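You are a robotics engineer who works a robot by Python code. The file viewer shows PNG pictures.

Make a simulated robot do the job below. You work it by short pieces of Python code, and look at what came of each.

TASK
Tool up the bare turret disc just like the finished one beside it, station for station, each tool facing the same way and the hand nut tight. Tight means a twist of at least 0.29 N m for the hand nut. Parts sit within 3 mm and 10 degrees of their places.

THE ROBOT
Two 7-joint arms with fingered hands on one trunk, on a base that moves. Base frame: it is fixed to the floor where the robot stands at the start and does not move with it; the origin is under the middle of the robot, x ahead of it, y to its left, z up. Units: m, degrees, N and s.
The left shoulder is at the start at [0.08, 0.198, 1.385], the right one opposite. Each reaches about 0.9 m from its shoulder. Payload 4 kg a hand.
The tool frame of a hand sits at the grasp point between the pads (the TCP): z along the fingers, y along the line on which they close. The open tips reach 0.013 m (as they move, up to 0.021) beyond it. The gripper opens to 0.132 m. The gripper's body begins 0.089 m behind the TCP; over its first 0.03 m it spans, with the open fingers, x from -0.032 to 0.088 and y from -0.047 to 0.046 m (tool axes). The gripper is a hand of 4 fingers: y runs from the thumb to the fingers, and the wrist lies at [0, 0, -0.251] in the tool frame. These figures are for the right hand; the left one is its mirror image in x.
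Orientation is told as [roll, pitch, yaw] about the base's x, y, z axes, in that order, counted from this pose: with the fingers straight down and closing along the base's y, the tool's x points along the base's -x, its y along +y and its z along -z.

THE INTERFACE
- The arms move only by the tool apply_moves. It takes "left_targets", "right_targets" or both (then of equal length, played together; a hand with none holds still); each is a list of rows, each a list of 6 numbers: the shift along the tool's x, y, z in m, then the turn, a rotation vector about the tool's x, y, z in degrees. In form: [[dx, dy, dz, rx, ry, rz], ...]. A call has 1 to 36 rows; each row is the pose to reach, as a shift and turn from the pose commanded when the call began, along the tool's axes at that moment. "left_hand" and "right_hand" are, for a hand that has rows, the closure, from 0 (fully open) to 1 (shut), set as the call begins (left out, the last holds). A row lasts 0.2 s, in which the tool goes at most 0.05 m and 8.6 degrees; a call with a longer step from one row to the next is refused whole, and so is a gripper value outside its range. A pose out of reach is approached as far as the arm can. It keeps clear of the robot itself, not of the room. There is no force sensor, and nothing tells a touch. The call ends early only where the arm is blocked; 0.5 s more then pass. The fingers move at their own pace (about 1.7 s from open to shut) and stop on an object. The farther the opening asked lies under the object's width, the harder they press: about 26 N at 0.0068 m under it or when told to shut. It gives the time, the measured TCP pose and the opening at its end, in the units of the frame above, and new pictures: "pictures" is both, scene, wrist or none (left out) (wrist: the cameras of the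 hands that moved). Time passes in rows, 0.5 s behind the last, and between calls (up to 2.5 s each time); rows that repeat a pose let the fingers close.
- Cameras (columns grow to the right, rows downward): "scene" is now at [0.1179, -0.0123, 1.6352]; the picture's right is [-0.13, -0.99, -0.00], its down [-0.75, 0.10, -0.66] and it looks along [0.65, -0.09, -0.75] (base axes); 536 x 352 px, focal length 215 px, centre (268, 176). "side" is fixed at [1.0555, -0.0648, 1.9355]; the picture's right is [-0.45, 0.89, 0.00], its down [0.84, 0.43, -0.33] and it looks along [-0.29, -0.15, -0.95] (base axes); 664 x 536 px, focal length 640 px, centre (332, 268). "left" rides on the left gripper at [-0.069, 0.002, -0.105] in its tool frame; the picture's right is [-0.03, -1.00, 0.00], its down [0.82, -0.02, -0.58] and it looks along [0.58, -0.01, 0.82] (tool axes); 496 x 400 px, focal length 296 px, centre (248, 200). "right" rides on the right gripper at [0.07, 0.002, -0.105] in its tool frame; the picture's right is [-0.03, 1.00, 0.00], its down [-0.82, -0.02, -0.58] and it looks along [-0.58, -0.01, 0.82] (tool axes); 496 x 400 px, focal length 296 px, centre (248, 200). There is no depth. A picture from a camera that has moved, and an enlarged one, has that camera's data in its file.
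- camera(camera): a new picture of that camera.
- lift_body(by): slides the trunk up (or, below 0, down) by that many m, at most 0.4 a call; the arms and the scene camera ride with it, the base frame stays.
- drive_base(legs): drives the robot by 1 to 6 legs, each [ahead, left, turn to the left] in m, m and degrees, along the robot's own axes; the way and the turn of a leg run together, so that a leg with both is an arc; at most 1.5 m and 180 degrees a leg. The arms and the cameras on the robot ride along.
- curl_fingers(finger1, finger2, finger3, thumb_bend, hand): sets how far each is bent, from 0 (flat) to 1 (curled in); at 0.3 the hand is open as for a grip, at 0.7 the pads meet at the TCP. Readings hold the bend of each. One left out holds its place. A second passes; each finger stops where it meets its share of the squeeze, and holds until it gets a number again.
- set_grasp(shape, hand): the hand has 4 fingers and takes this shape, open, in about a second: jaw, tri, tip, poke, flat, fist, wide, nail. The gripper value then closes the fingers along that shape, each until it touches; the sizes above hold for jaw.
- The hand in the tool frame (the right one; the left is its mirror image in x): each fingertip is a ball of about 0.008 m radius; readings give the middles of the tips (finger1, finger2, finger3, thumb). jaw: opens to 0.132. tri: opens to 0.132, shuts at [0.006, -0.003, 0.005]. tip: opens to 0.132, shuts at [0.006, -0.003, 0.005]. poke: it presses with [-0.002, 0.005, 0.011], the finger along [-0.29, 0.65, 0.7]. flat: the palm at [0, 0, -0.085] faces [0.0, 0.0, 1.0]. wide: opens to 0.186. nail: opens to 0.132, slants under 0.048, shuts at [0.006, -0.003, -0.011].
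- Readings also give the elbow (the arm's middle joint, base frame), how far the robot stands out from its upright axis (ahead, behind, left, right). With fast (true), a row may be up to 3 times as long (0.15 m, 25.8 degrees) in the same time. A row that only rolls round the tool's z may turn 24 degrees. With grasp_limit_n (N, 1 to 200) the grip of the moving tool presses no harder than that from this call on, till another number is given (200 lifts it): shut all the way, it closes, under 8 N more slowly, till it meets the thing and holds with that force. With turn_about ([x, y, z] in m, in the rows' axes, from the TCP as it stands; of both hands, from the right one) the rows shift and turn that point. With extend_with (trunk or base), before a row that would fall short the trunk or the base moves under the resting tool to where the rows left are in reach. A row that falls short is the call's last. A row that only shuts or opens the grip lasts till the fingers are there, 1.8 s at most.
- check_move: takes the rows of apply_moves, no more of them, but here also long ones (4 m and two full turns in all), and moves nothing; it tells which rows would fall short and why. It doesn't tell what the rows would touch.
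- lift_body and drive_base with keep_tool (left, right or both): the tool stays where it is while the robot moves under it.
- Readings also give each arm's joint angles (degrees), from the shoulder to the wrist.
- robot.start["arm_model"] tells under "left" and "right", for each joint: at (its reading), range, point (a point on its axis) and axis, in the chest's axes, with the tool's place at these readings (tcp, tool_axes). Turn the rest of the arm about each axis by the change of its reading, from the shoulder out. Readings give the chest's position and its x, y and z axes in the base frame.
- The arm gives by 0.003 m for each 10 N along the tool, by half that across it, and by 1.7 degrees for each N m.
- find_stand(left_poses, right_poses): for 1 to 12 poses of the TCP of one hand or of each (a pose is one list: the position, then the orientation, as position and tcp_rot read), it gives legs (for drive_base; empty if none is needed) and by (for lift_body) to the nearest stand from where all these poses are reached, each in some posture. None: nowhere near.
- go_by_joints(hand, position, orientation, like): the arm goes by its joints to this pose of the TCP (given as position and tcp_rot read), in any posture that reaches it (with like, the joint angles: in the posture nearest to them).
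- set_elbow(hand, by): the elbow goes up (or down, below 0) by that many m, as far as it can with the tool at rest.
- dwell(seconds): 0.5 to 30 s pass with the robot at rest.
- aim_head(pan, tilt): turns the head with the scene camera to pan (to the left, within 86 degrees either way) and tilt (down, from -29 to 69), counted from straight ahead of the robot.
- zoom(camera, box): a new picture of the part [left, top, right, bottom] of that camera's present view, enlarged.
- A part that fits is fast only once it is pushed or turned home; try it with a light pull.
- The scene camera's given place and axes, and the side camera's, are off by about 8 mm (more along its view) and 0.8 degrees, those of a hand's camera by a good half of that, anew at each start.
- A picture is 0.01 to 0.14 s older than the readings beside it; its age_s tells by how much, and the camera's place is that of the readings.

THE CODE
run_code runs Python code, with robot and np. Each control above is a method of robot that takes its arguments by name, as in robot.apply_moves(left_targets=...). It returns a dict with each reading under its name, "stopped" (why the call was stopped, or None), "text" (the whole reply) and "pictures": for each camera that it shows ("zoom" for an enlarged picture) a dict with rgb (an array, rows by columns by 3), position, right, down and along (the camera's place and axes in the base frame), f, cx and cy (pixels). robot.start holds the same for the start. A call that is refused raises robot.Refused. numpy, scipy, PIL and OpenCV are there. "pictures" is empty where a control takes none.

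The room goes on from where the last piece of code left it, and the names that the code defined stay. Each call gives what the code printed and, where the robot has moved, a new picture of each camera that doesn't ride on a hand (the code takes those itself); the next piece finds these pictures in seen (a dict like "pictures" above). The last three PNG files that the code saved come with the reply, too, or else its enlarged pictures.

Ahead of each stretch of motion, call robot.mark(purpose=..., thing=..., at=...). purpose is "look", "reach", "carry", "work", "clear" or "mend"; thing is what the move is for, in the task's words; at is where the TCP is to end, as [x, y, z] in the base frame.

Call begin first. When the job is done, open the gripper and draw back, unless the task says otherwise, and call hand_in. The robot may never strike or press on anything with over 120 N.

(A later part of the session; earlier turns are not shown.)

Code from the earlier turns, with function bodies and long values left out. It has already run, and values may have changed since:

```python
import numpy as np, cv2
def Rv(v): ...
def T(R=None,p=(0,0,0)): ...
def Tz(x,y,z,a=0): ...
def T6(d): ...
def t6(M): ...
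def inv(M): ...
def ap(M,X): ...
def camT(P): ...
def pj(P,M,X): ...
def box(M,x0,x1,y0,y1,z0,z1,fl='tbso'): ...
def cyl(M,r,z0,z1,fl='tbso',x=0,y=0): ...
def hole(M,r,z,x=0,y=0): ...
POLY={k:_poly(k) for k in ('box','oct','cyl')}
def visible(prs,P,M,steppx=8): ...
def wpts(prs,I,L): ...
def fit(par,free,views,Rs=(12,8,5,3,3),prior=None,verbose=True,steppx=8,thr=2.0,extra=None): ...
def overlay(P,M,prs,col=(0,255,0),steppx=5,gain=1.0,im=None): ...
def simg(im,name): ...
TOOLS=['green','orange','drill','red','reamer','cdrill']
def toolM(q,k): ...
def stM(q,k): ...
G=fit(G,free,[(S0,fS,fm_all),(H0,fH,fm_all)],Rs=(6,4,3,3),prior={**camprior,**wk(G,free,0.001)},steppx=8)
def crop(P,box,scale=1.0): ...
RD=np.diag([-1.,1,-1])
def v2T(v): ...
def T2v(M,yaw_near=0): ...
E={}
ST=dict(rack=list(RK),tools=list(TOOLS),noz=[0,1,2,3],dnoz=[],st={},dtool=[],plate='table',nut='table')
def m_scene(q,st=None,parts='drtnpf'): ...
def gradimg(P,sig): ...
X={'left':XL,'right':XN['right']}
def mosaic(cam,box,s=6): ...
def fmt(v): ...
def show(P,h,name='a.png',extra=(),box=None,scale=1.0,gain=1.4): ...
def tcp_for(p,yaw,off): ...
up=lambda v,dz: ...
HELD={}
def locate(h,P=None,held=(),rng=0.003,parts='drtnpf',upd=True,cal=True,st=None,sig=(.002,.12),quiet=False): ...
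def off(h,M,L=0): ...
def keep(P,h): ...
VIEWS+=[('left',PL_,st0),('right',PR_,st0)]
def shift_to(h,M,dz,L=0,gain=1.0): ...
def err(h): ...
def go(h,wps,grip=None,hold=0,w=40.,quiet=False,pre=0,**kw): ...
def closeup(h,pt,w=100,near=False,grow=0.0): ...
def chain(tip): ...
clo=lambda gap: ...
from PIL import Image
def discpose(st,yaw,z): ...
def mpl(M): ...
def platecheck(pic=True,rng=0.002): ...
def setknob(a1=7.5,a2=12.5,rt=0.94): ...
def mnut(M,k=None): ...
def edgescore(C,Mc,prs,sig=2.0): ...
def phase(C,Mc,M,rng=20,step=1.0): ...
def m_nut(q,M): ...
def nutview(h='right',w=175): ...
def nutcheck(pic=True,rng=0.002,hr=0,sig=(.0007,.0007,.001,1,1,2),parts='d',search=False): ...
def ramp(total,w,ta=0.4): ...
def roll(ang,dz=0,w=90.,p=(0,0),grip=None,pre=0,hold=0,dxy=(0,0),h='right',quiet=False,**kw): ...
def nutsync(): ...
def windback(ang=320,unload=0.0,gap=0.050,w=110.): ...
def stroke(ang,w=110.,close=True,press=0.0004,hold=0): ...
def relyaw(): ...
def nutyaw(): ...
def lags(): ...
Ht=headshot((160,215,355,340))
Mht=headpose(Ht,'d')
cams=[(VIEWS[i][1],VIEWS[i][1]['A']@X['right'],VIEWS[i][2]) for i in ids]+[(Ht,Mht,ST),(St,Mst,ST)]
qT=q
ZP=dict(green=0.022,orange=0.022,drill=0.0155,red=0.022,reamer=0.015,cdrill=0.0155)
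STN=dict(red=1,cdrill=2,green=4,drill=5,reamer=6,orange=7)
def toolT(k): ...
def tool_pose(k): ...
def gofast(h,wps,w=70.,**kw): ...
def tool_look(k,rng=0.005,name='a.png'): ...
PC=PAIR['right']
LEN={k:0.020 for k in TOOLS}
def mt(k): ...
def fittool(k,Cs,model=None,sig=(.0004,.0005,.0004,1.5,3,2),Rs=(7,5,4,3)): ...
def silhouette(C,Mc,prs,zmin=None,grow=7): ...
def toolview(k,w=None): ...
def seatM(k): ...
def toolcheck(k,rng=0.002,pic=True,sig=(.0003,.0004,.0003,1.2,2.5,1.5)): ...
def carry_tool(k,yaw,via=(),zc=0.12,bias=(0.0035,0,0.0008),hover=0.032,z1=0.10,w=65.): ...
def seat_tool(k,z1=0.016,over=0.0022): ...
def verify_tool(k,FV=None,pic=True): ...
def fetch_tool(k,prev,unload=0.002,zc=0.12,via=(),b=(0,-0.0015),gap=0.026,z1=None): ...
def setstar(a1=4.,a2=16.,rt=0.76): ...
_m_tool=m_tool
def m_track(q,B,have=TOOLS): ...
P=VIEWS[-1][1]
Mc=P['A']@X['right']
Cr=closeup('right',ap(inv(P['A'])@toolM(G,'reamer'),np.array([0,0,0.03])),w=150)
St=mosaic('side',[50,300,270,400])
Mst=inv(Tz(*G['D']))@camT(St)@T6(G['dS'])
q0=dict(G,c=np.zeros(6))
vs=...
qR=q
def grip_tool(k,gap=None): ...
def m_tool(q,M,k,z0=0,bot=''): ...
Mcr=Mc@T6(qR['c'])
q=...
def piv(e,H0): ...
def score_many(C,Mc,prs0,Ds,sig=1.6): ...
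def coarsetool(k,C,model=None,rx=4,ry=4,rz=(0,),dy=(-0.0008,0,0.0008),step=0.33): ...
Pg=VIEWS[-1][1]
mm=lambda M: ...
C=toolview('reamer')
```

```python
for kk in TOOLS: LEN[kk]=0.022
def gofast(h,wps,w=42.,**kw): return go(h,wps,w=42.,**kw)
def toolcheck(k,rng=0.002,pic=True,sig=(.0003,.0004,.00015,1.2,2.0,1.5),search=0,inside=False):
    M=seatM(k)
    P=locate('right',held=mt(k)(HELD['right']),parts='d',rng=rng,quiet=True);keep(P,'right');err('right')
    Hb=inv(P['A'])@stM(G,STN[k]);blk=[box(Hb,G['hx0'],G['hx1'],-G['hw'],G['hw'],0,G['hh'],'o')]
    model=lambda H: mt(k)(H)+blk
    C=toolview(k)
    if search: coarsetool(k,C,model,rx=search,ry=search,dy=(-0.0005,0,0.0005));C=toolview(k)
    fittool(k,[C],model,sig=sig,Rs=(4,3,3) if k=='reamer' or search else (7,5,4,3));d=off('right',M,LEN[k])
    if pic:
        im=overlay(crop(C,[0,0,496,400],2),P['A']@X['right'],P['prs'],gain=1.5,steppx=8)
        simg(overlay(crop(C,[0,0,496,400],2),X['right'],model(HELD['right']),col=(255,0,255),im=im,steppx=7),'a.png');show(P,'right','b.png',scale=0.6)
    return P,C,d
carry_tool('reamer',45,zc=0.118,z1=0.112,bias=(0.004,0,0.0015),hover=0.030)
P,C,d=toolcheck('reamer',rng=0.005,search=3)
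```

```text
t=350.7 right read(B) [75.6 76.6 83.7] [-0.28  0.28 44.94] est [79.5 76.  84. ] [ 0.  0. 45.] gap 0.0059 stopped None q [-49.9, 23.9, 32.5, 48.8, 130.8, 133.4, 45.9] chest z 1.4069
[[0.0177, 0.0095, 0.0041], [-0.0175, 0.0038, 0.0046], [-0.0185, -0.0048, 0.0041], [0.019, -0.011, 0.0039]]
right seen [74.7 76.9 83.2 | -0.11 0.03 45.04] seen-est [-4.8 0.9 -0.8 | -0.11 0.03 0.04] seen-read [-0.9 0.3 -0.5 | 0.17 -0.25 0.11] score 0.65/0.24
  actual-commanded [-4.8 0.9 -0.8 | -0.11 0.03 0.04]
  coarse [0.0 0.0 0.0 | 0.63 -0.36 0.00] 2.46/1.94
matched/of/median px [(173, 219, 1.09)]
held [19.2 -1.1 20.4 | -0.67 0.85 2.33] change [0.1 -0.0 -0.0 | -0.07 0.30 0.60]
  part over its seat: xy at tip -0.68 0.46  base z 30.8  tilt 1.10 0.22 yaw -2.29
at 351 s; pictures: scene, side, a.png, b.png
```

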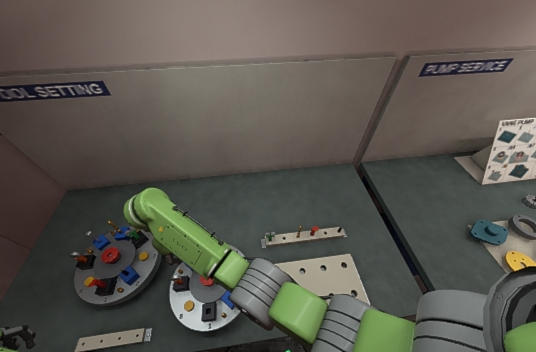

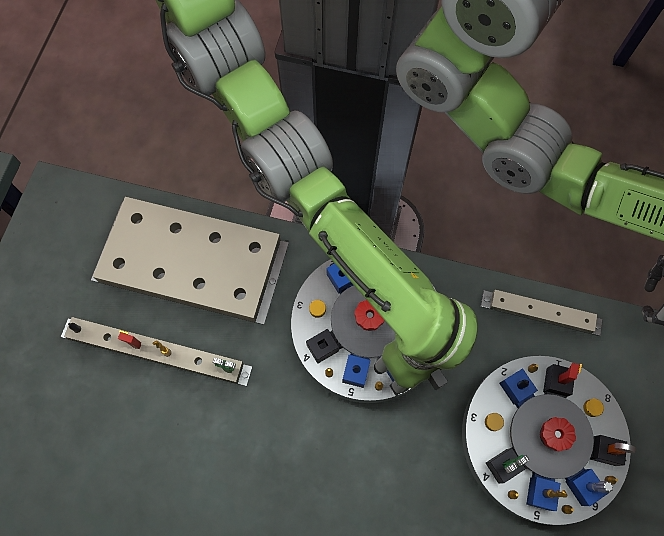

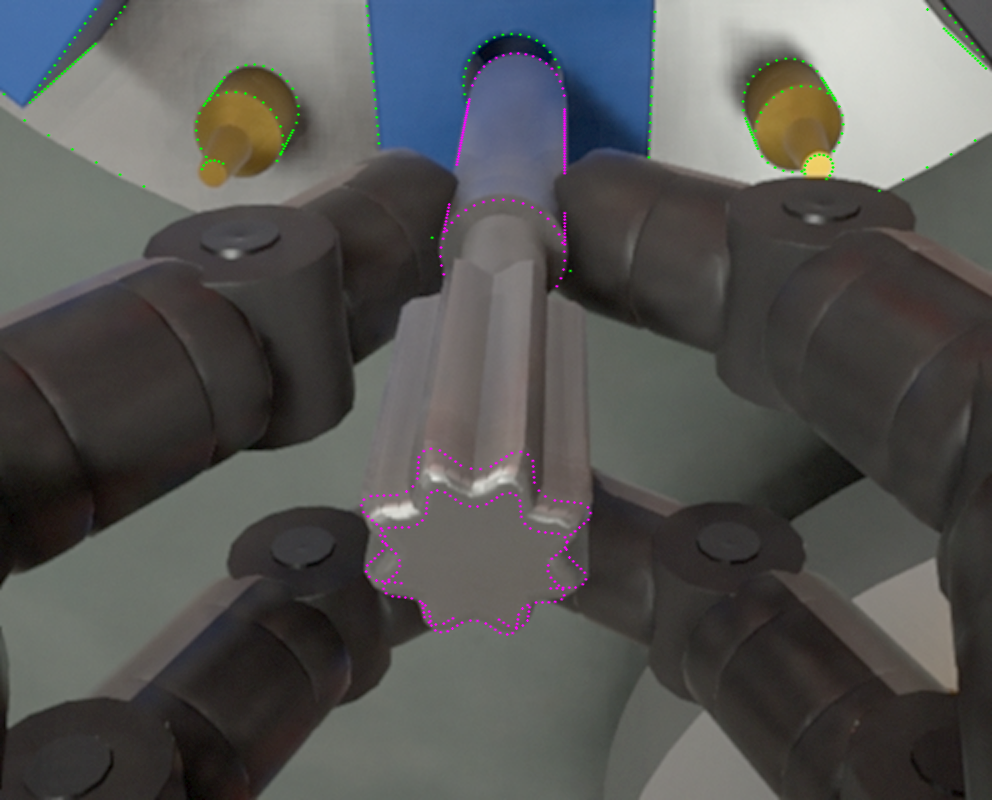

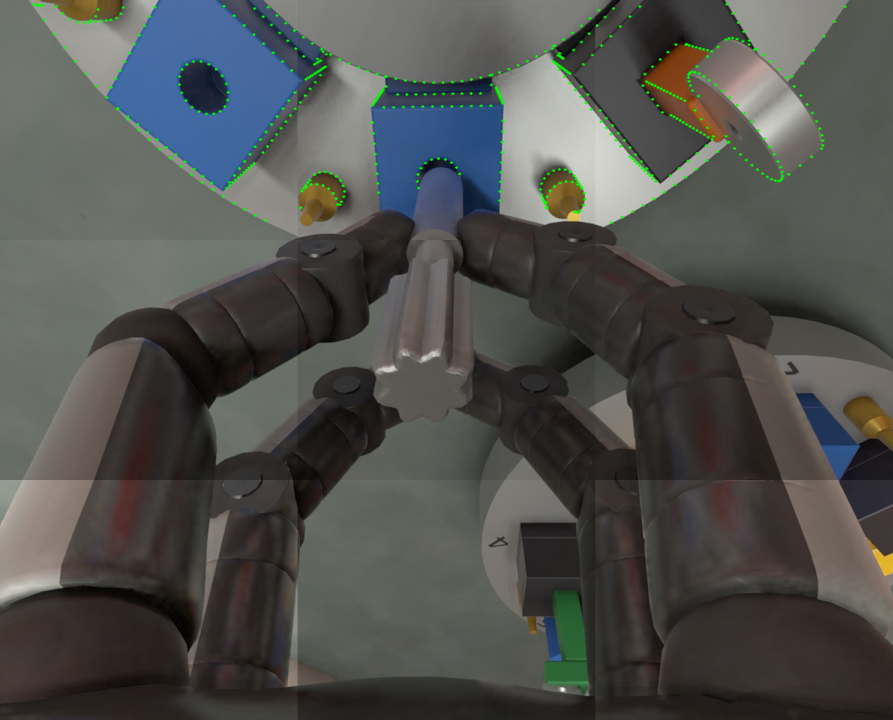

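```python
def place_tool(k,d,tol=0.0005):
    M=seatM(k);L=LEN[k]
    if np.hypot(*d[:2])>tol:
        r=go('right',[(shift_to('right',M,0.0258,L),0.01)],quiet=True)
        P,C,d=toolcheck(k)
    if np.hypot(*d[:2])>0.0009: print('not lined up');return False
    return seat_tool(k)
def seat_tool(k,z1=0.016,over=0.0022):
    M=seatM(k);c=v2T(E['right'])@HELD['right'];z0=c[2,3]-M[2,3];L=LEN[k]
    r=go('right',[(shift_to('right',M,min(z0-0.002,L+0.002),L),0.012),(shift_to('right',M,z1,L-0.003),0.018)],quiet=True)
    P,C,d=toolcheck(k)
    c=v2T(E['right'])@HELD['right']
    if c[2,3]-M[2,3]<z1+0.0018 and abs(c[0,2])<0.07 and abs(c[1,2])<0.07:
        r=go('right',[(shift_to('right',M,-over,0.008),0.02)],quiet=True)
        P,C,d=toolcheck(k,rng=0.003);print(r['right_fingertips']);return True
    return False
print(place_tool('reamer',d))
```

```text
right seen [75.4 75.7 78.6 | -0.16 0.03 44.97] seen-est [0.0 -0.7 0.4 | -0.04 0.01 -0.08] seen-read [-0.8 -1.1 1.2 | 0.20 -0.18 0.03] score 0.65/0.39
  actual-commanded [-4.8 0.2 -0.4 | -0.16 0.03 -0.03]
matched/of/median px [(171, 220, 1.08)]
held [19.2 -1.1 20.4 | -0.67 0.84 3.35] change [-0.0 -0.1 -0.0 | 0.01 0.00 1.02]
  part over its seat: xy at tip 0.03 -0.75  base z 26.3  tilt 1.10 0.25 yaw -3.38
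right seen [75.4 76.2 67.7 | -0.00 -0.01 45.03] seen-est [0.1 -0.2 -0.7 | 0.16 -0.04 0.07] seen-read [0.8 -0.2 -0.4 | 0.14 -0.29 0.10] score 0.63/0.38
  actual-commanded [-4.7 -0.0 -1.0 | -0.00 -0.01 0.03]
matched/of/median px [(149, 195, 0.98)]
held [19.9 -1.0 20.4 | -0.76 1.77 4.32] change [0.4 0.0 0.0 | -0.11 0.94 0.97]
  part over its seat: xy at tip -0.70 -0.70  base z 15.3  tilt 1.80 0.65 yaw -4.28
right seen [75.4 77.0 52.0 | -0.08 0.15 45.02] seen-est [-0.3 0.3 1.8 | -0.08 0.16 -0.01] seen-read [-0.7 -1.3 -0.1 | 0.06 -0.28 0.08] score 0.61/0.29
  actual-commanded [-5.0 0.2 0.7 | -0.08 0.15 0.02]
matched/of/median px [(121, 167, 1.04)]
held [19.8 -1.1 20.4 | -0.73 1.89 4.83] change [-0.1 -0.1 -0.0 | 0.03 0.12 0.51]
  part over its seat: xy at tip -0.73 0.00  base z -0.3  tilt 2.03 0.82 yaw -4.81
[[0.0177, 0.0095, 0.0041], [-0.0175, 0.0038, 0.0046], [-0.0185, -0.0048, 0.0041], [0.0184, -0.0103, 0.0039]]
True
at 355 s; pictures: scene, side, a.png, b.png
```

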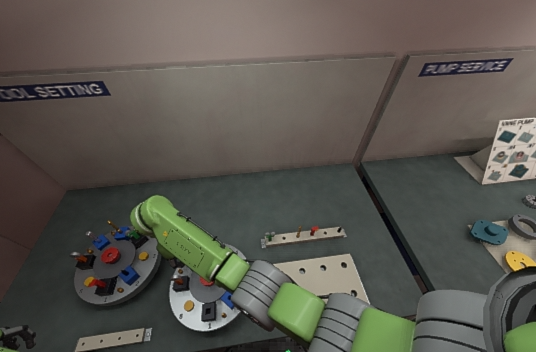

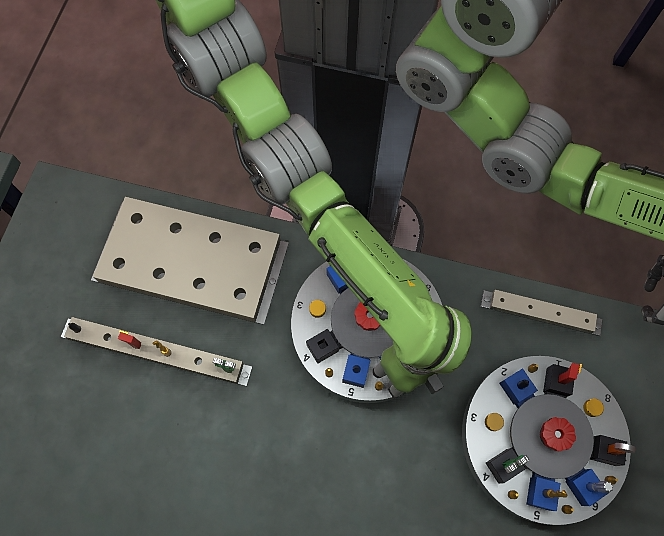

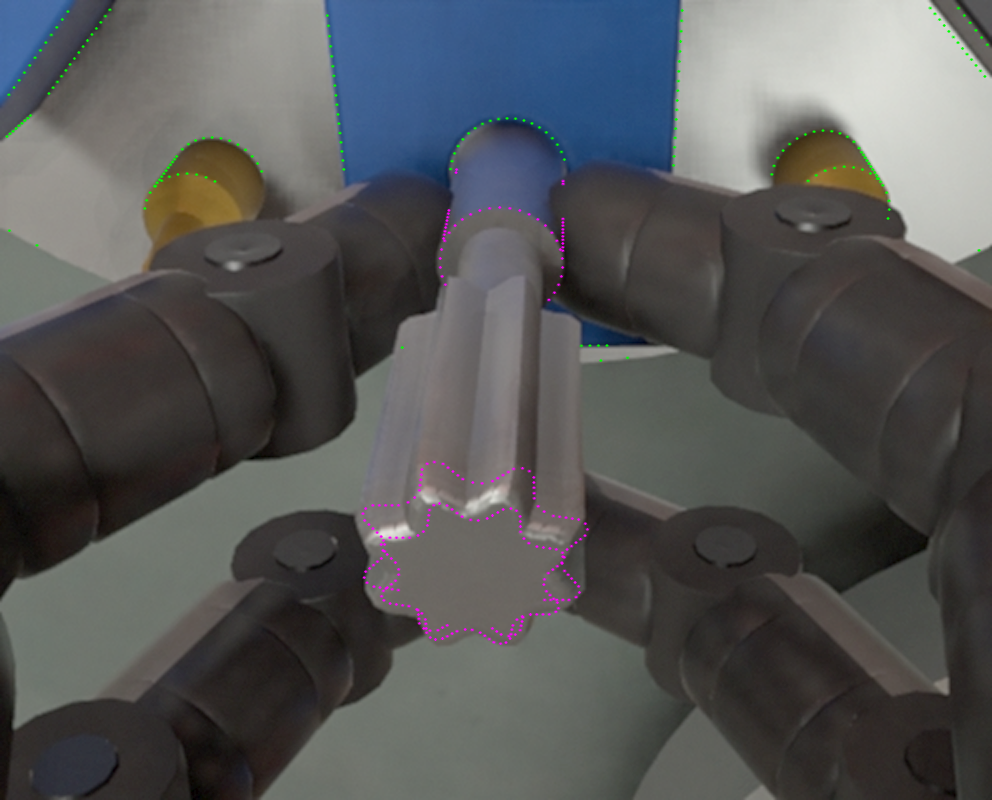

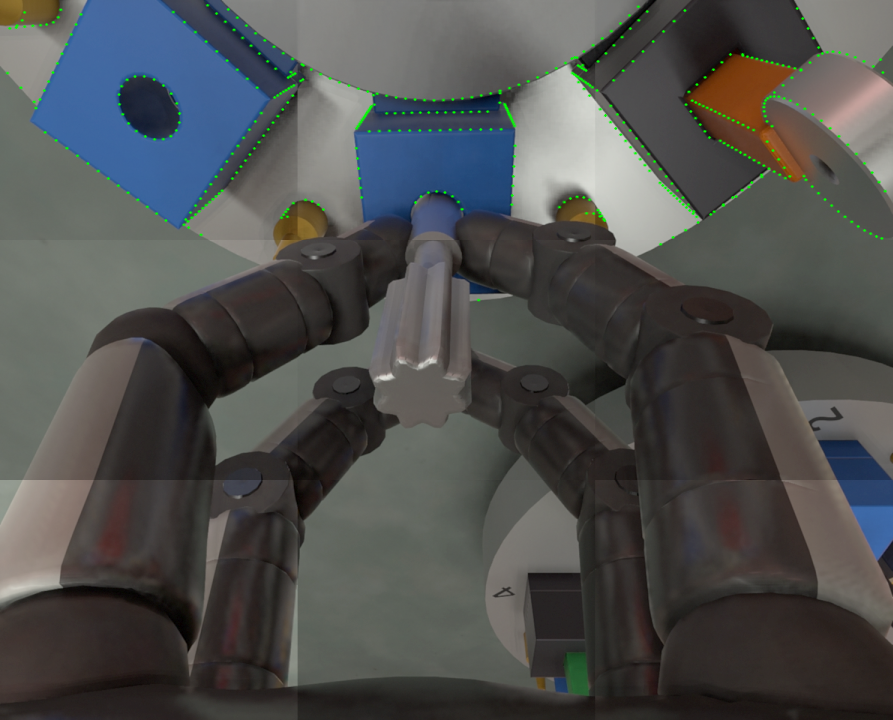

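```python
fetch_tool('drill','reamer',unload=0.0018,gap=0.030,b=(-0.0003,-0.0018))
```

```text
t=360.7 right read(B) [ 126.8 -337.8   65.3] [ -0.2   -0.1  -89.86] est [ 129.7 -339.3   65.5] [  0.   0. -90.] gap 0.0294 stopped None q [0.8, -4.2, 34.1, 86.6, 110.7, 158.3, 110.0] chest z 1.4064
right seen [129.1 -336.9 64.5 | -0.22 -0.08 -89.86] seen-est [-0.5 2.4 -1.0 | -0.22 -0.08 0.14] seen-read [2.3 0.9 -0.8 | -0.02 0.02 0.00] score 0.78/0.24
  actual-commanded [-0.5 2.4 -1.0 | -0.22 -0.08 0.14]
matched/of/median px [(52, 53, 0.55), (59, 59, 0.54)]
  tool in rack [0.2 -0.1 0.0 | 0.03 0.14 0.00]
to grasp [-0.8 0.8 77.4 | -0.22 -0.08 0.14]
matched/of/median px [(1310, 1326, 0.39)]
matched/of/median px [(2080, 2140, 0.33)]
matched/of/median px [(149, 160, 0.88), (194, 216, 0.46)]
  off its seat by [0.1 0.1 -0.4 | 0.11 0.12 1.01]
at 361 s; pictures: scene, side, a.png, c.png, b.png
```

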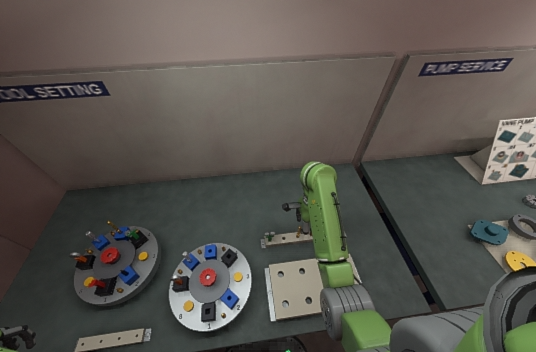

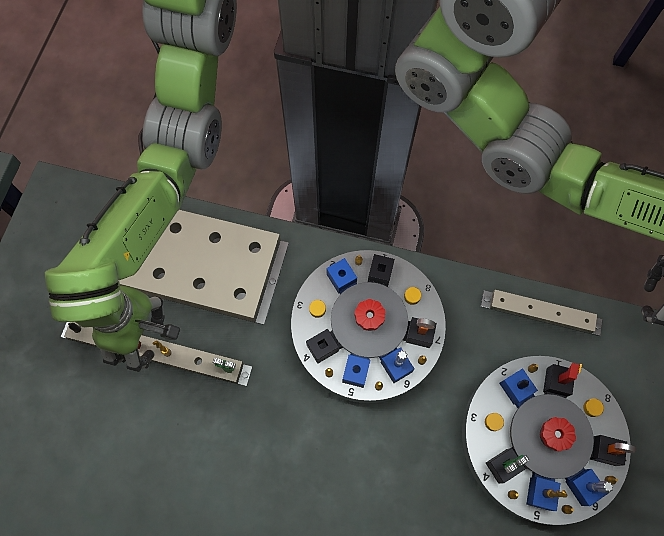

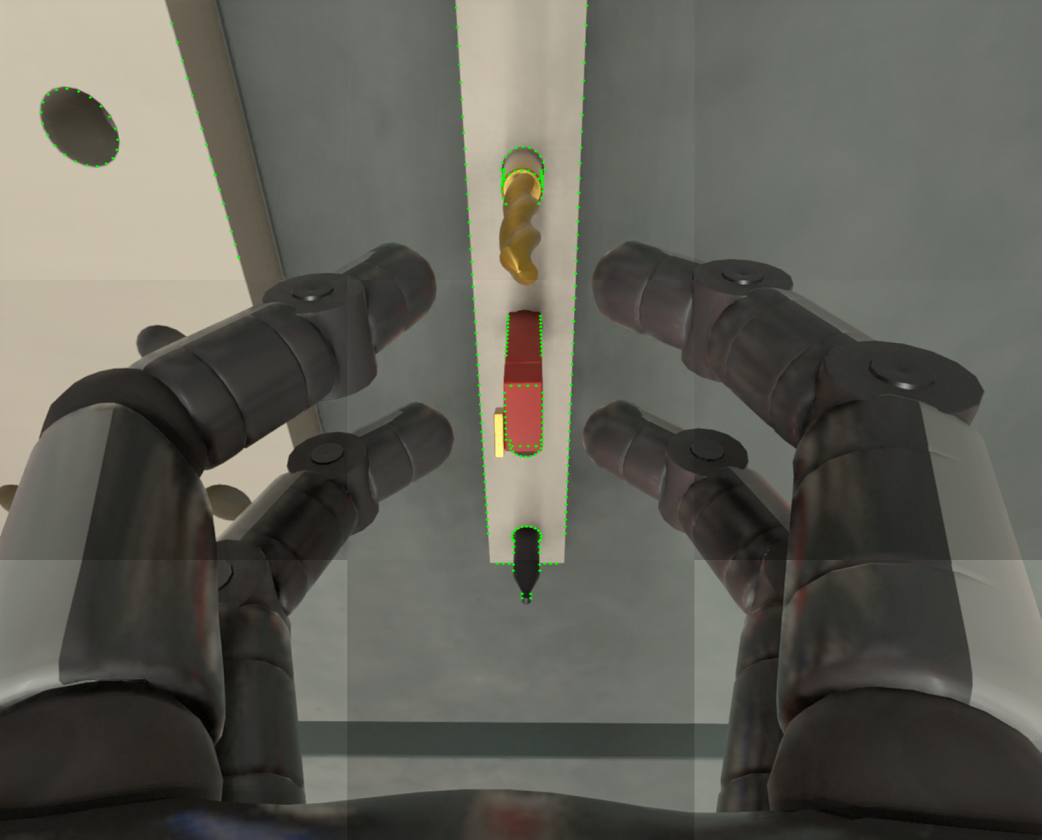

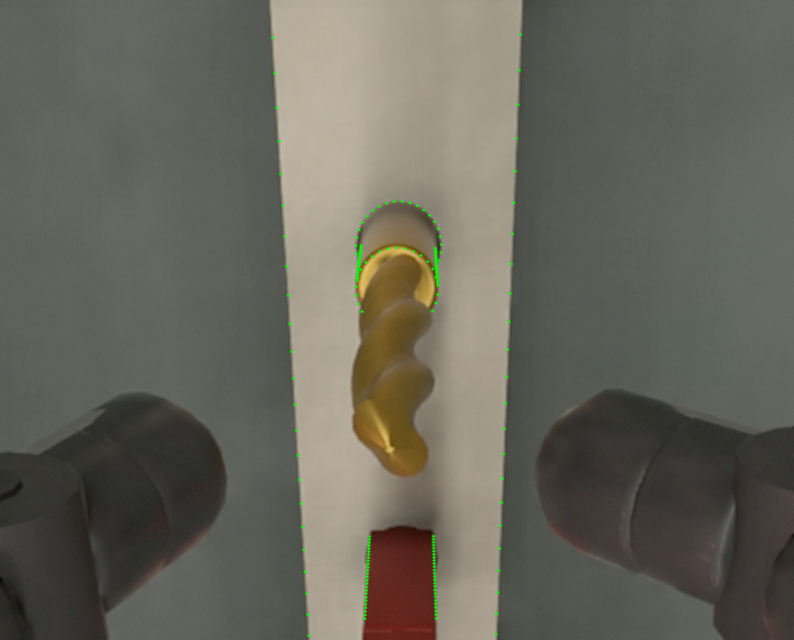

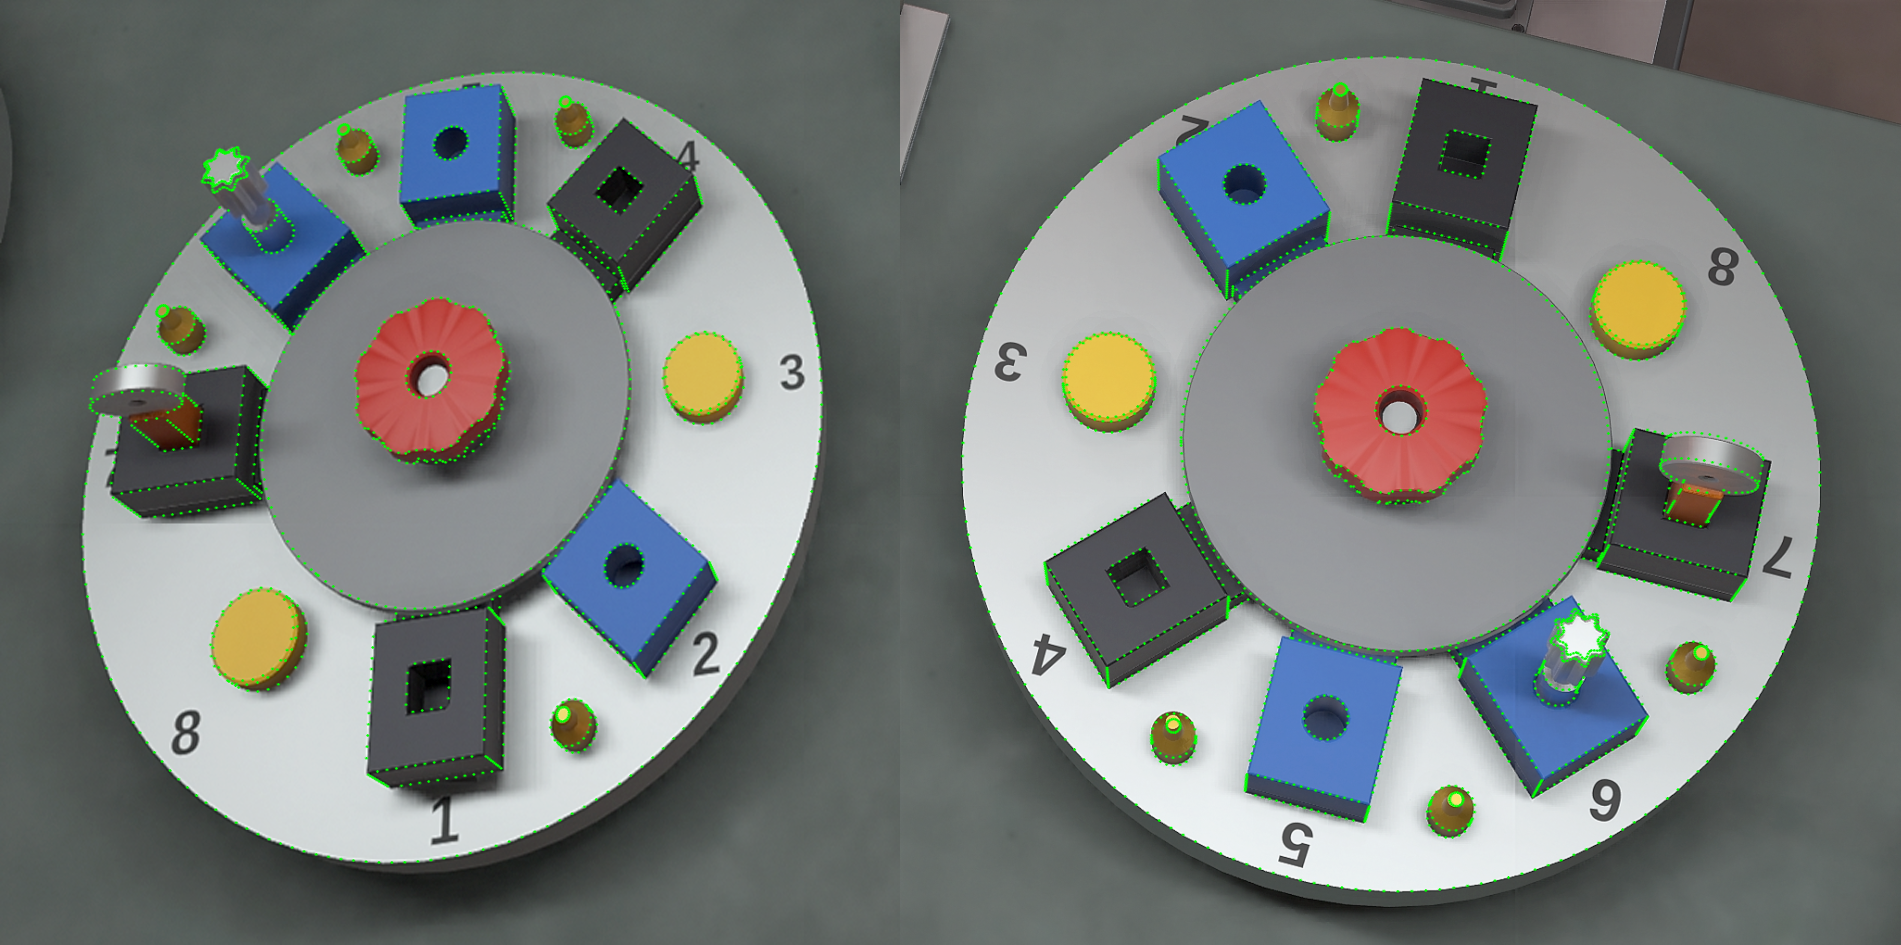

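```python
def grip_tool(k,gap=None,search=0):
    g=tool_pose(k);g[3:]=E['right'][3:];e=E['right']
    assert np.abs(e[:2]-g[:2]).max()<0.006
    r=go('right',[(up(g,max(e[2]-g[2]-0.012,0.012)),0.05),(up(g,0.006),0.08),(up(g,0.0005),0.03)],grip=clo(gap) if gap else None,quiet=True)
    P=locate('right',parts='tr',rng=0.002,quiet=True);keep(P,'right');d=E['right']-up(g,0.0005);print('to grasp',fmt(d))
    t=E['right'].copy();t[:3]-=0.8*d[:3]
    r=go('right',[(t,0.01)] if np.abs(d[:3]).max()>0.0007 else [],grip=1.0,hold=4,quiet=True);print(r['right_fingertips'],r['right_finger_gap'])
    P=locate('right',parts='tr',rng=0.002,quiet=True);keep(P,'right');err('right')
    HELD['right']=inv(P['A'])@toolT(k);print('held',fmt(t6(HELD['right']@T(RD))))
    C=toolview(k);mm=lambda M:m_tool(G,M,k)
    if search: coarsetool(k,C,mm,rx=search,ry=search);C=toolview(k)
    fittool(k,[C],mm,sig=(.0004,.0005,.0002,1.5,2,3))
    simg(overlay(crop(C,[0,0,496,400],1.8),X['right'],m_tool(G,HELD['right'],k),gain=1.4,steppx=7),'a.png');show(P,'right','b.png',scale=0.7)
grip_tool('drill',gap=0.024)
```

```text
right seen [130.2 -338.5 -11.2 | -0.22 -0.07 -89.80] seen-est [0.4 -0.8 1.2 | -0.00 0.01 0.06] seen-read [2.3 1.1 1.6 | -0.02 -0.07 -0.04] score 0.74/0.39
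to grasp [0.4 -0.8 1.2 | -0.00 0.01 0.06]
[[0.018, 0.0115, 0.0048], [-0.0182, 0.004, 0.0046], [-0.0182, -0.0046, 0.0035], [0.0193, -0.0102, 0.0052]] 0.005
right seen [130.0 -337.9 -12.8 | -0.26 -0.14 -89.78] seen-est [0.1 -0.0 -0.5 | -0.04 -0.07 0.02] seen-read [2.7 1.8 1.2 | -0.06 -0.04 -0.02] score 0.74/0.43
  actual-commanded [0.0 1.3 -0.3 | -0.26 -0.14 0.22]
held [18.3 -0.1 20.6 | 0.11 0.40 0.22]
matched/of/median px [(28, 35, 1.37)]
held [18.3 0.1 20.6 | 0.79 0.29 0.26] change [0.0 0.4 0.0 | 0.67 -0.11 0.03]
at 365 s; pictures: scene, side, a.png, b.png
```

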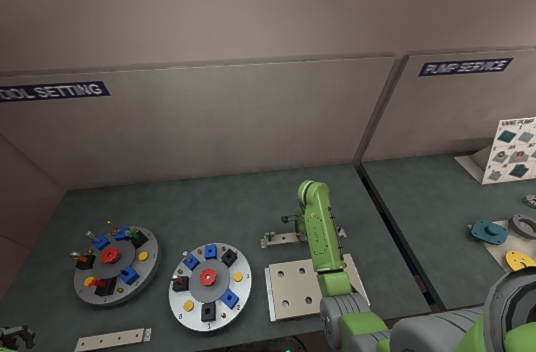

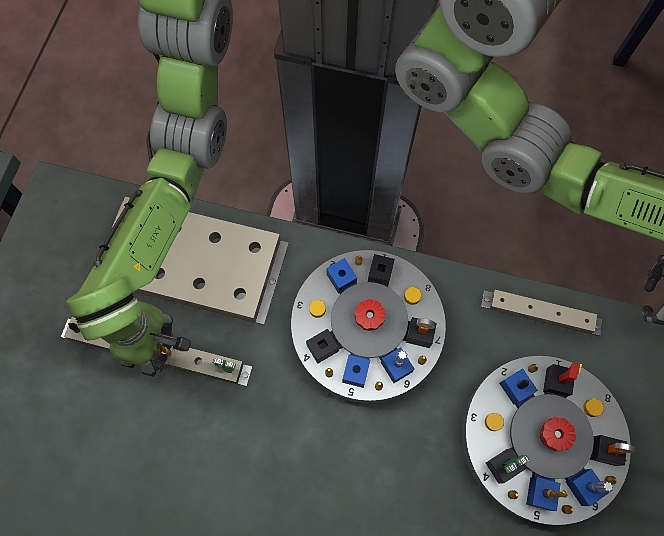

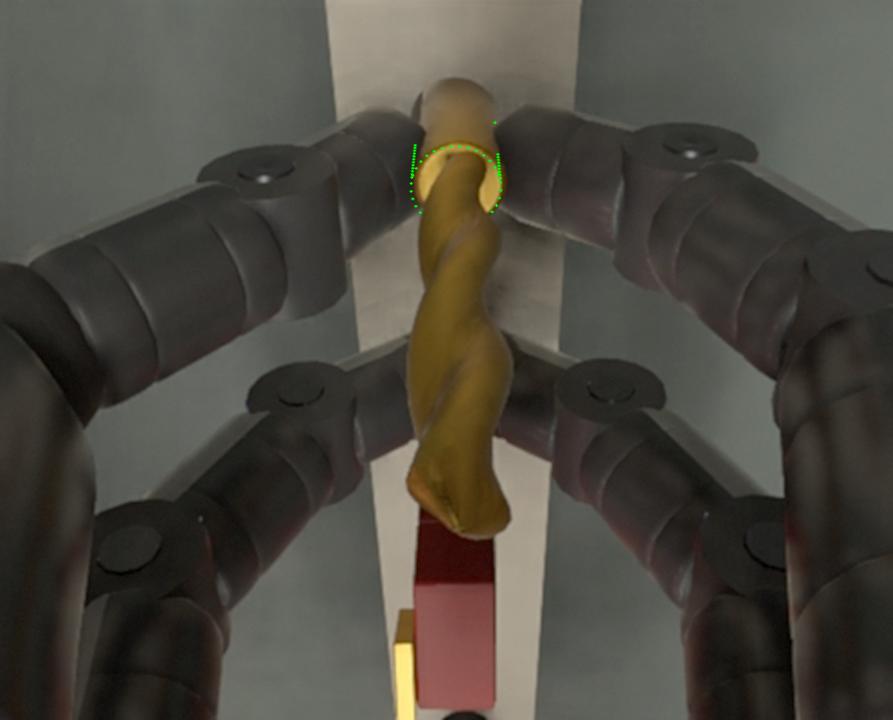

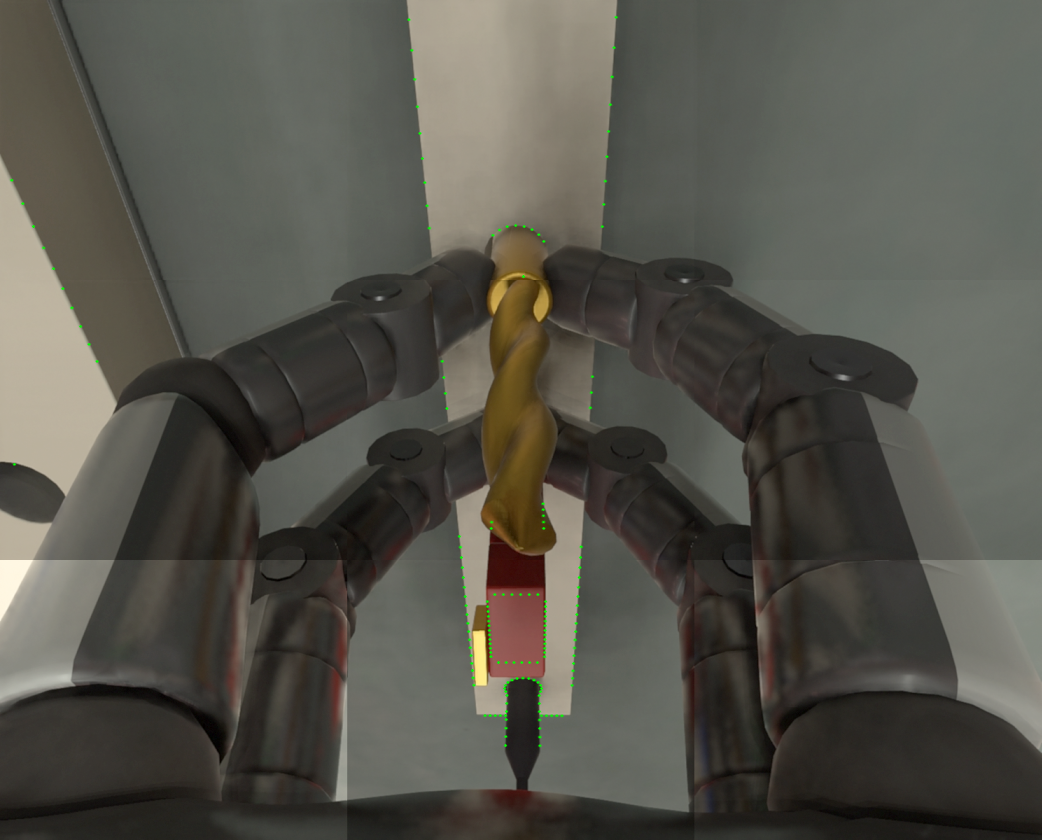

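```python
def fingerballs(gap):
    y=gap/2+0.008;out=[]
    for t in ([0.018,y,0.005],[-0.018,y,0.005],[-0.018,-y,0.005],[0.018,-y,0.005]):
        ch=chain(np.array(t));rr=[0.009,0.013,0.017,0.017]
        for i in range(3):
            for s in np.linspace(0,1,9): out.append(np.r_[ch[i]*(1-s)+ch[i+1]*s,rr[i]*(1-s)+rr[i+1]*s])
    return np.array(out)
print(np.round(chain(np.array([0.018,0.011,0.005])),4),np.round(chain(np.array([0.018,0.023,0.005])),4))
def toolpts(k):
    prs=m_tool(G,seatM(k),k)+([cyl(seatM(k),0.0055,0.02,0.085)] if k=='drill' else [])+([cyl(seatM(k),0.008,0.038,0.068)] if k=='reamer' else [])
    return np.vstack([ap(M,np.c_[POLY[kind][1],np.full(len(POLY[kind][1]),z)]*s) for kind,M,s,f in prs for z in np.linspace(0,1,9)])
def clearance(k,yaw,nb,gap):
    A=v2T(tcp_for(ap(seatM(k),np.array([0,0,ZP[k]])),yaw,PC));B=fingerballs(gap);c=ap(A,B[:,:3]);p=toolpts(nb)
    return round(1000*(np.linalg.norm(c[:,None]-p[None],axis=2)-B[:,3:]).min(),1)
for a in [('reamer',45,'orange'),('drill',0,'reamer'),('green',-45,'drill'),('red',0,'cdrill'),('cdrill',45,'red')]: print(a,[clearance(*a,g) for g in (0.006,0.024,0.030)])
Image.fromarray(seen['side']['rgb'][:8,:8]).save('a.png')
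```

```text
[[ 0.018   0.011   0.005 ]
 [ 0.018   0.0256 -0.0094]
 [ 0.018   0.0381 -0.0396]
 [ 0.018   0.033  -0.09  ]] [[ 0.018   0.023   0.005 ]
 [ 0.018   0.0358 -0.0111]
 [ 0.018   0.0464 -0.0421]
 [ 0.018   0.033  -0.09  ]]
('reamer', 45, 'orange') [np.float64(14.2), np.float64(9.8), np.float64(8.7)]
('drill', 0, 'reamer') [np.float64(10.2), np.float64(6.4), np.float64(5.4)]
('green', -45, 'drill') [np.float64(13.2), np.float64(9.1), np.float64(8.1)]
('red', 0, 'cdrill') [np.float64(18.4), np.float64(13.1), np.float64(11.5)]
('cdrill', 45, 'red') [np.float64(4.5), np.float64(0.6), np.float64(-0.6)]
at 365 s; pictures: a.png
```

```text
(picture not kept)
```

```python
carry_tool('drill',0,zc=0.102,z1=0.098,bias=(0.0038,-0.0003,0.0008),hover=0.030)
P,C,d=toolcheck('drill',rng=0.005)
```

```text
t=368.9 right read(B) [105.4  -0.9  81.6] [0.1  0.1  0.14] est [110.5   0.   83.5] [0. 0. 0.] gap 0.0039 stopped None q [-41.7, 17.0, 31.6, 61.7, 124.4, 142.4, 76.0] chest z 1.4053
[[0.018, 0.0115, 0.0048], [-0.0182, 0.004, 0.0046], [-0.0182, -0.0046, 0.0035], [0.0173, -0.0098, 0.0048]]
right seen [106.2 1.2 81.2 | 0.19 0.03 0.29] seen-est [-4.3 1.2 -2.2 | 0.19 0.03 0.29] seen-read [0.7 2.1 -0.4 | 0.09 -0.07 0.15] score 0.63/0.24
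  actual-commanded [-4.3 1.2 -2.2 | 0.19 0.03 0.29]
matched/of/median px [(64, 66, 0.62)]
held [18.5 0.8 20.6 | 0.25 0.92 0.29] change [0.0 0.6 -0.0 | -0.53 0.63 0.04]
  part over its seat: xy at tip -0.96 1.83  base z 28.6  tilt 0.95 0.07 yaw 0.00
at 369 s; pictures: scene, side, a.png, b.png
```

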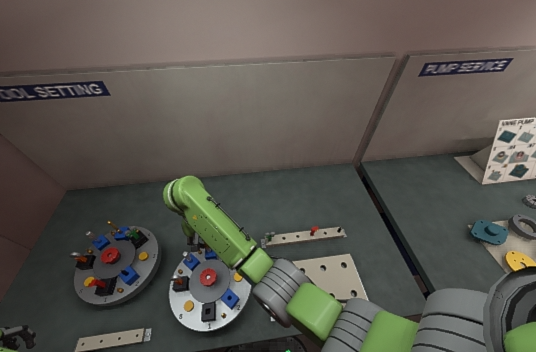

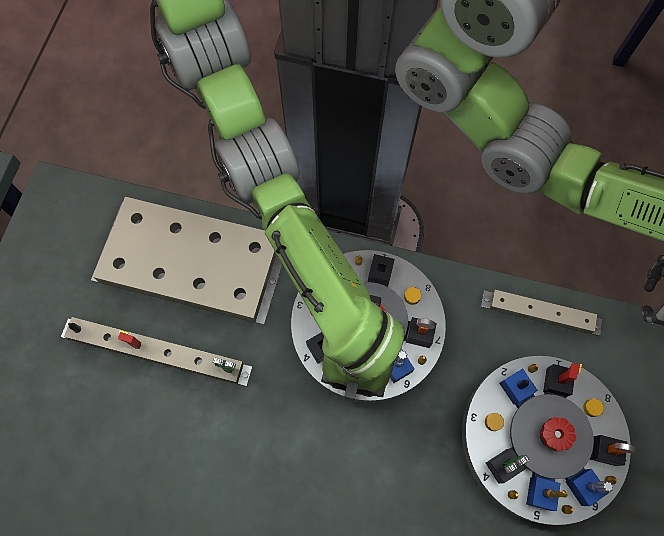

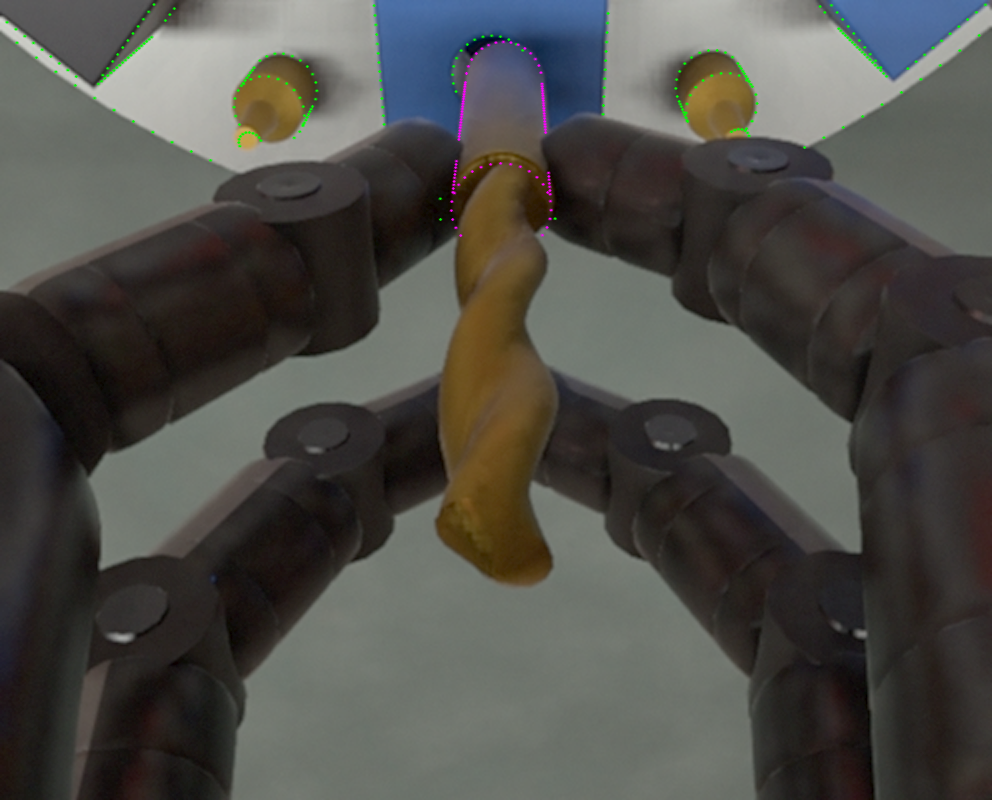

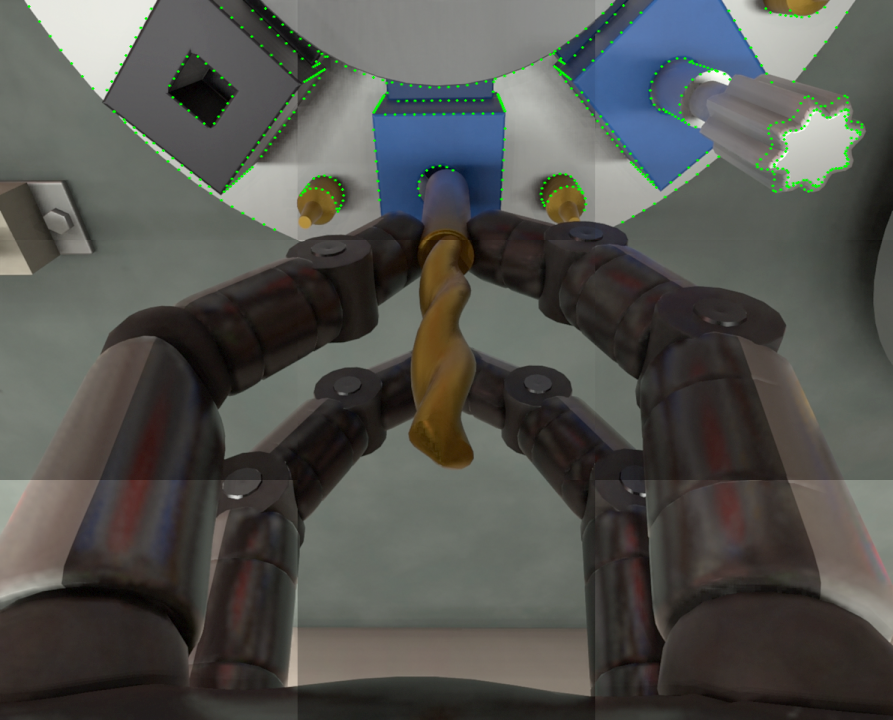

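```python
G['drill']=np.array([0.0228,0.075])
print(place_tool('drill',d))
```

```text
right seen [107.5 -0.6 79.2 | 0.24 -0.01 0.25] seen-est [0.3 0.0 0.8 | 0.05 -0.04 -0.04] seen-read [0.4 1.4 -1.3 | 0.14 -0.11 0.11] score 0.66/0.41
  actual-commanded [-3.9 1.2 -1.5 | 0.24 -0.01 0.25]
matched/of/median px [(67, 69, 0.81)]
held [18.6 0.5 20.6 | 0.69 1.01 0.25] change [0.1 -0.1 -0.0 | 0.44 0.09 -0.04]
  part over its seat: xy at tip 0.25 -0.37  base z 26.6  tilt 1.00 0.45 yaw -0.00
right seen [107.2 -0.3 68.3 | 0.19 0.02 0.23] seen-est [0.1 -0.1 -0.4 | -0.05 0.03 -0.02] seen-read [0.6 0.2 1.3 | 0.09 -0.08 0.09] score 0.66/0.40
  actual-commanded [-3.9 1.2 -1.8 | 0.19 0.02 0.23]
matched/of/median px [(47, 49, 0.67)]
held [18.8 0.8 20.6 | -0.03 1.40 0.23] change [0.1 0.1 0.0 | -0.72 0.39 -0.01]
  part over its seat: xy at tip -0.41 0.46  base z 15.7  tilt 1.42 -0.21 yaw -0.01
right seen [107.5 -1.1 52.6 | 0.21 0.06 0.19] seen-est [0.2 -0.4 2.1 | 0.02 0.04 -0.03] seen-read [0.7 1.4 0.6 | 0.01 -0.04 0.05] score 0.63/0.31
  actual-commanded [-3.7 0.9 0.3 | 0.21 0.06 0.19]
matched/of/median px [(26, 28, 0.49)]
held [18.7 0.8 20.6 | 0.04 0.81 0.20] change [0.1 -0.1 0.0 | 0.06 -0.59 -0.04]
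  part over its seat: xy at tip 0.12 -0.38  base z -0.1  tilt 0.88 -0.17 yaw -0.00
[[0.018, 0.0115, 0.0048], [-0.0182, 0.004, 0.0046], [-0.0182, -0.0046, 0.0035], [0.0185, -0.0094, 0.0049]]
True
at 373 s; pictures: scene, side, a.png, b.png
```

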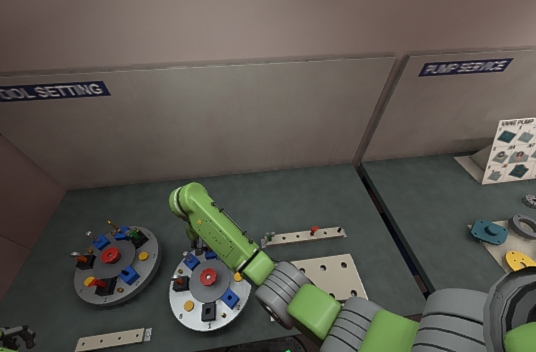

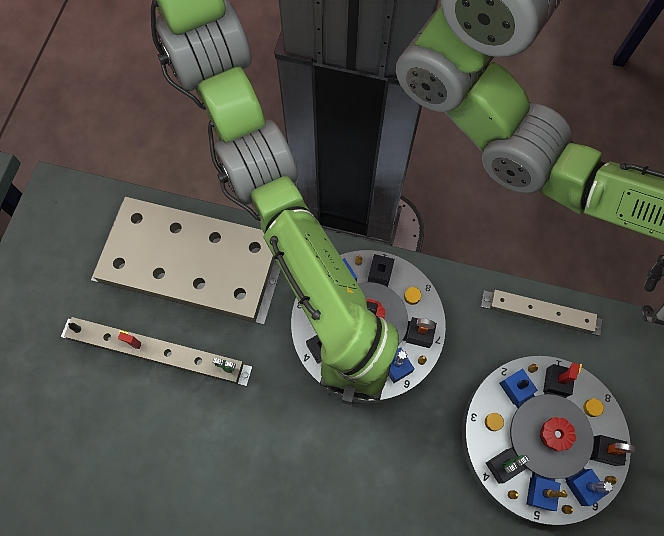

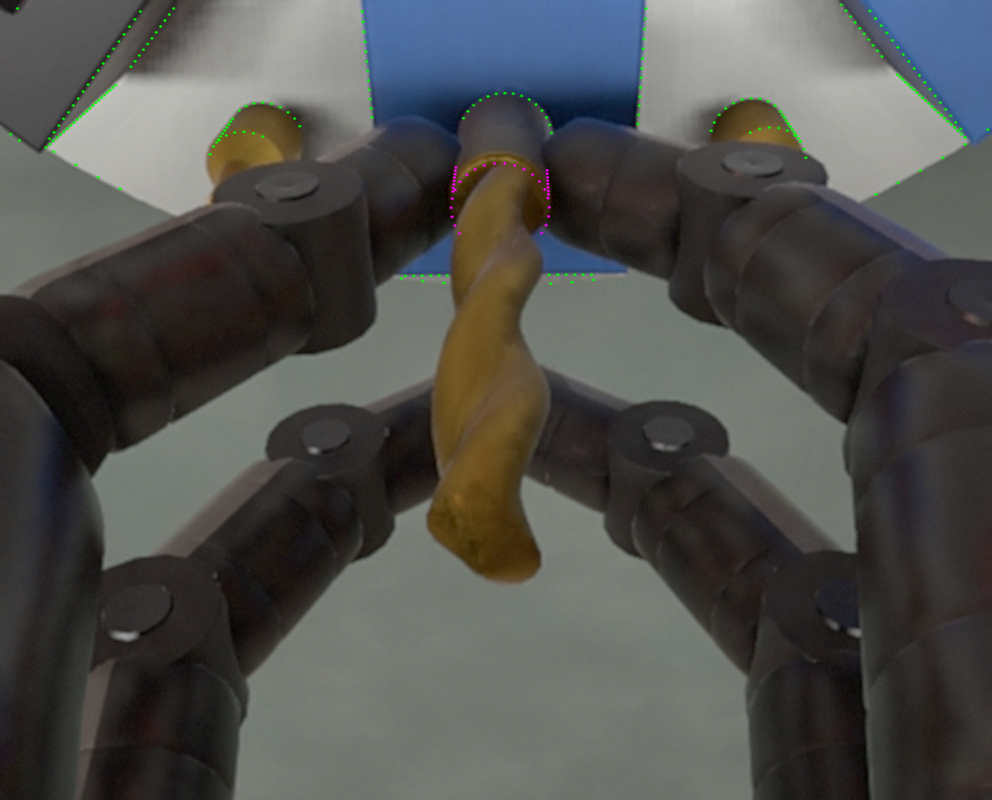

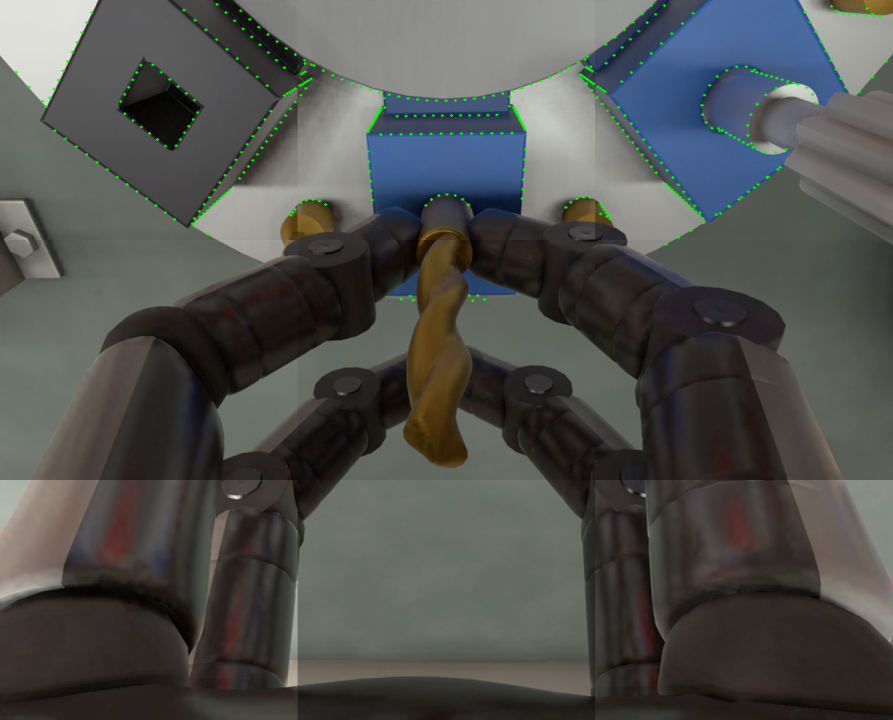

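```python
fetch_tool('green','drill',unload=0.002,gap=0.024,b=(-0.0003,-0.0018),z1=0.158)
```

```text
t=379.1 right read(B) [ 126.6 -230.3   37.8] [  0.     0.1  -90.06] est [ 129.7 -229.6   39.5] [  0.   0. -90.] gap 0.0242 stopped None q [-14.6, 2.5, 22.5, 88.3, 118.5, 149.8, 133.0] chest z 1.4059
right seen [128.7 -227.8 38.1 | 0.01 0.10 -89.94] seen-est [-0.9 1.7 -1.4 | 0.01 0.10 0.06] seen-read [2.1 2.4 0.3 | 0.01 0.00 0.12] score 0.75/0.25
  actual-commanded [-0.9 1.7 -1.4 | 0.01 0.10 0.06]
matched/of/median px [(252, 256, 0.72), (275, 293, 0.67)]
  tool in rack [-0.1 0.8 0.5 | 0.85 -0.07 0.02]
to grasp [-1.7 -0.2 44.2 | 0.01 0.10 0.06]
matched/of/median px [(1320, 1337, 0.38)]
matched/of/median px [(2109, 2164, 0.34)]
matched/of/median px [(35, 35, 0.42), (76, 81, 0.59)]
  off its seat by [-0.4 -0.2 0.3 | 0.03 -0.73 -0.01]
at 379 s; pictures: scene, side, a.png, c.png, b.png
```

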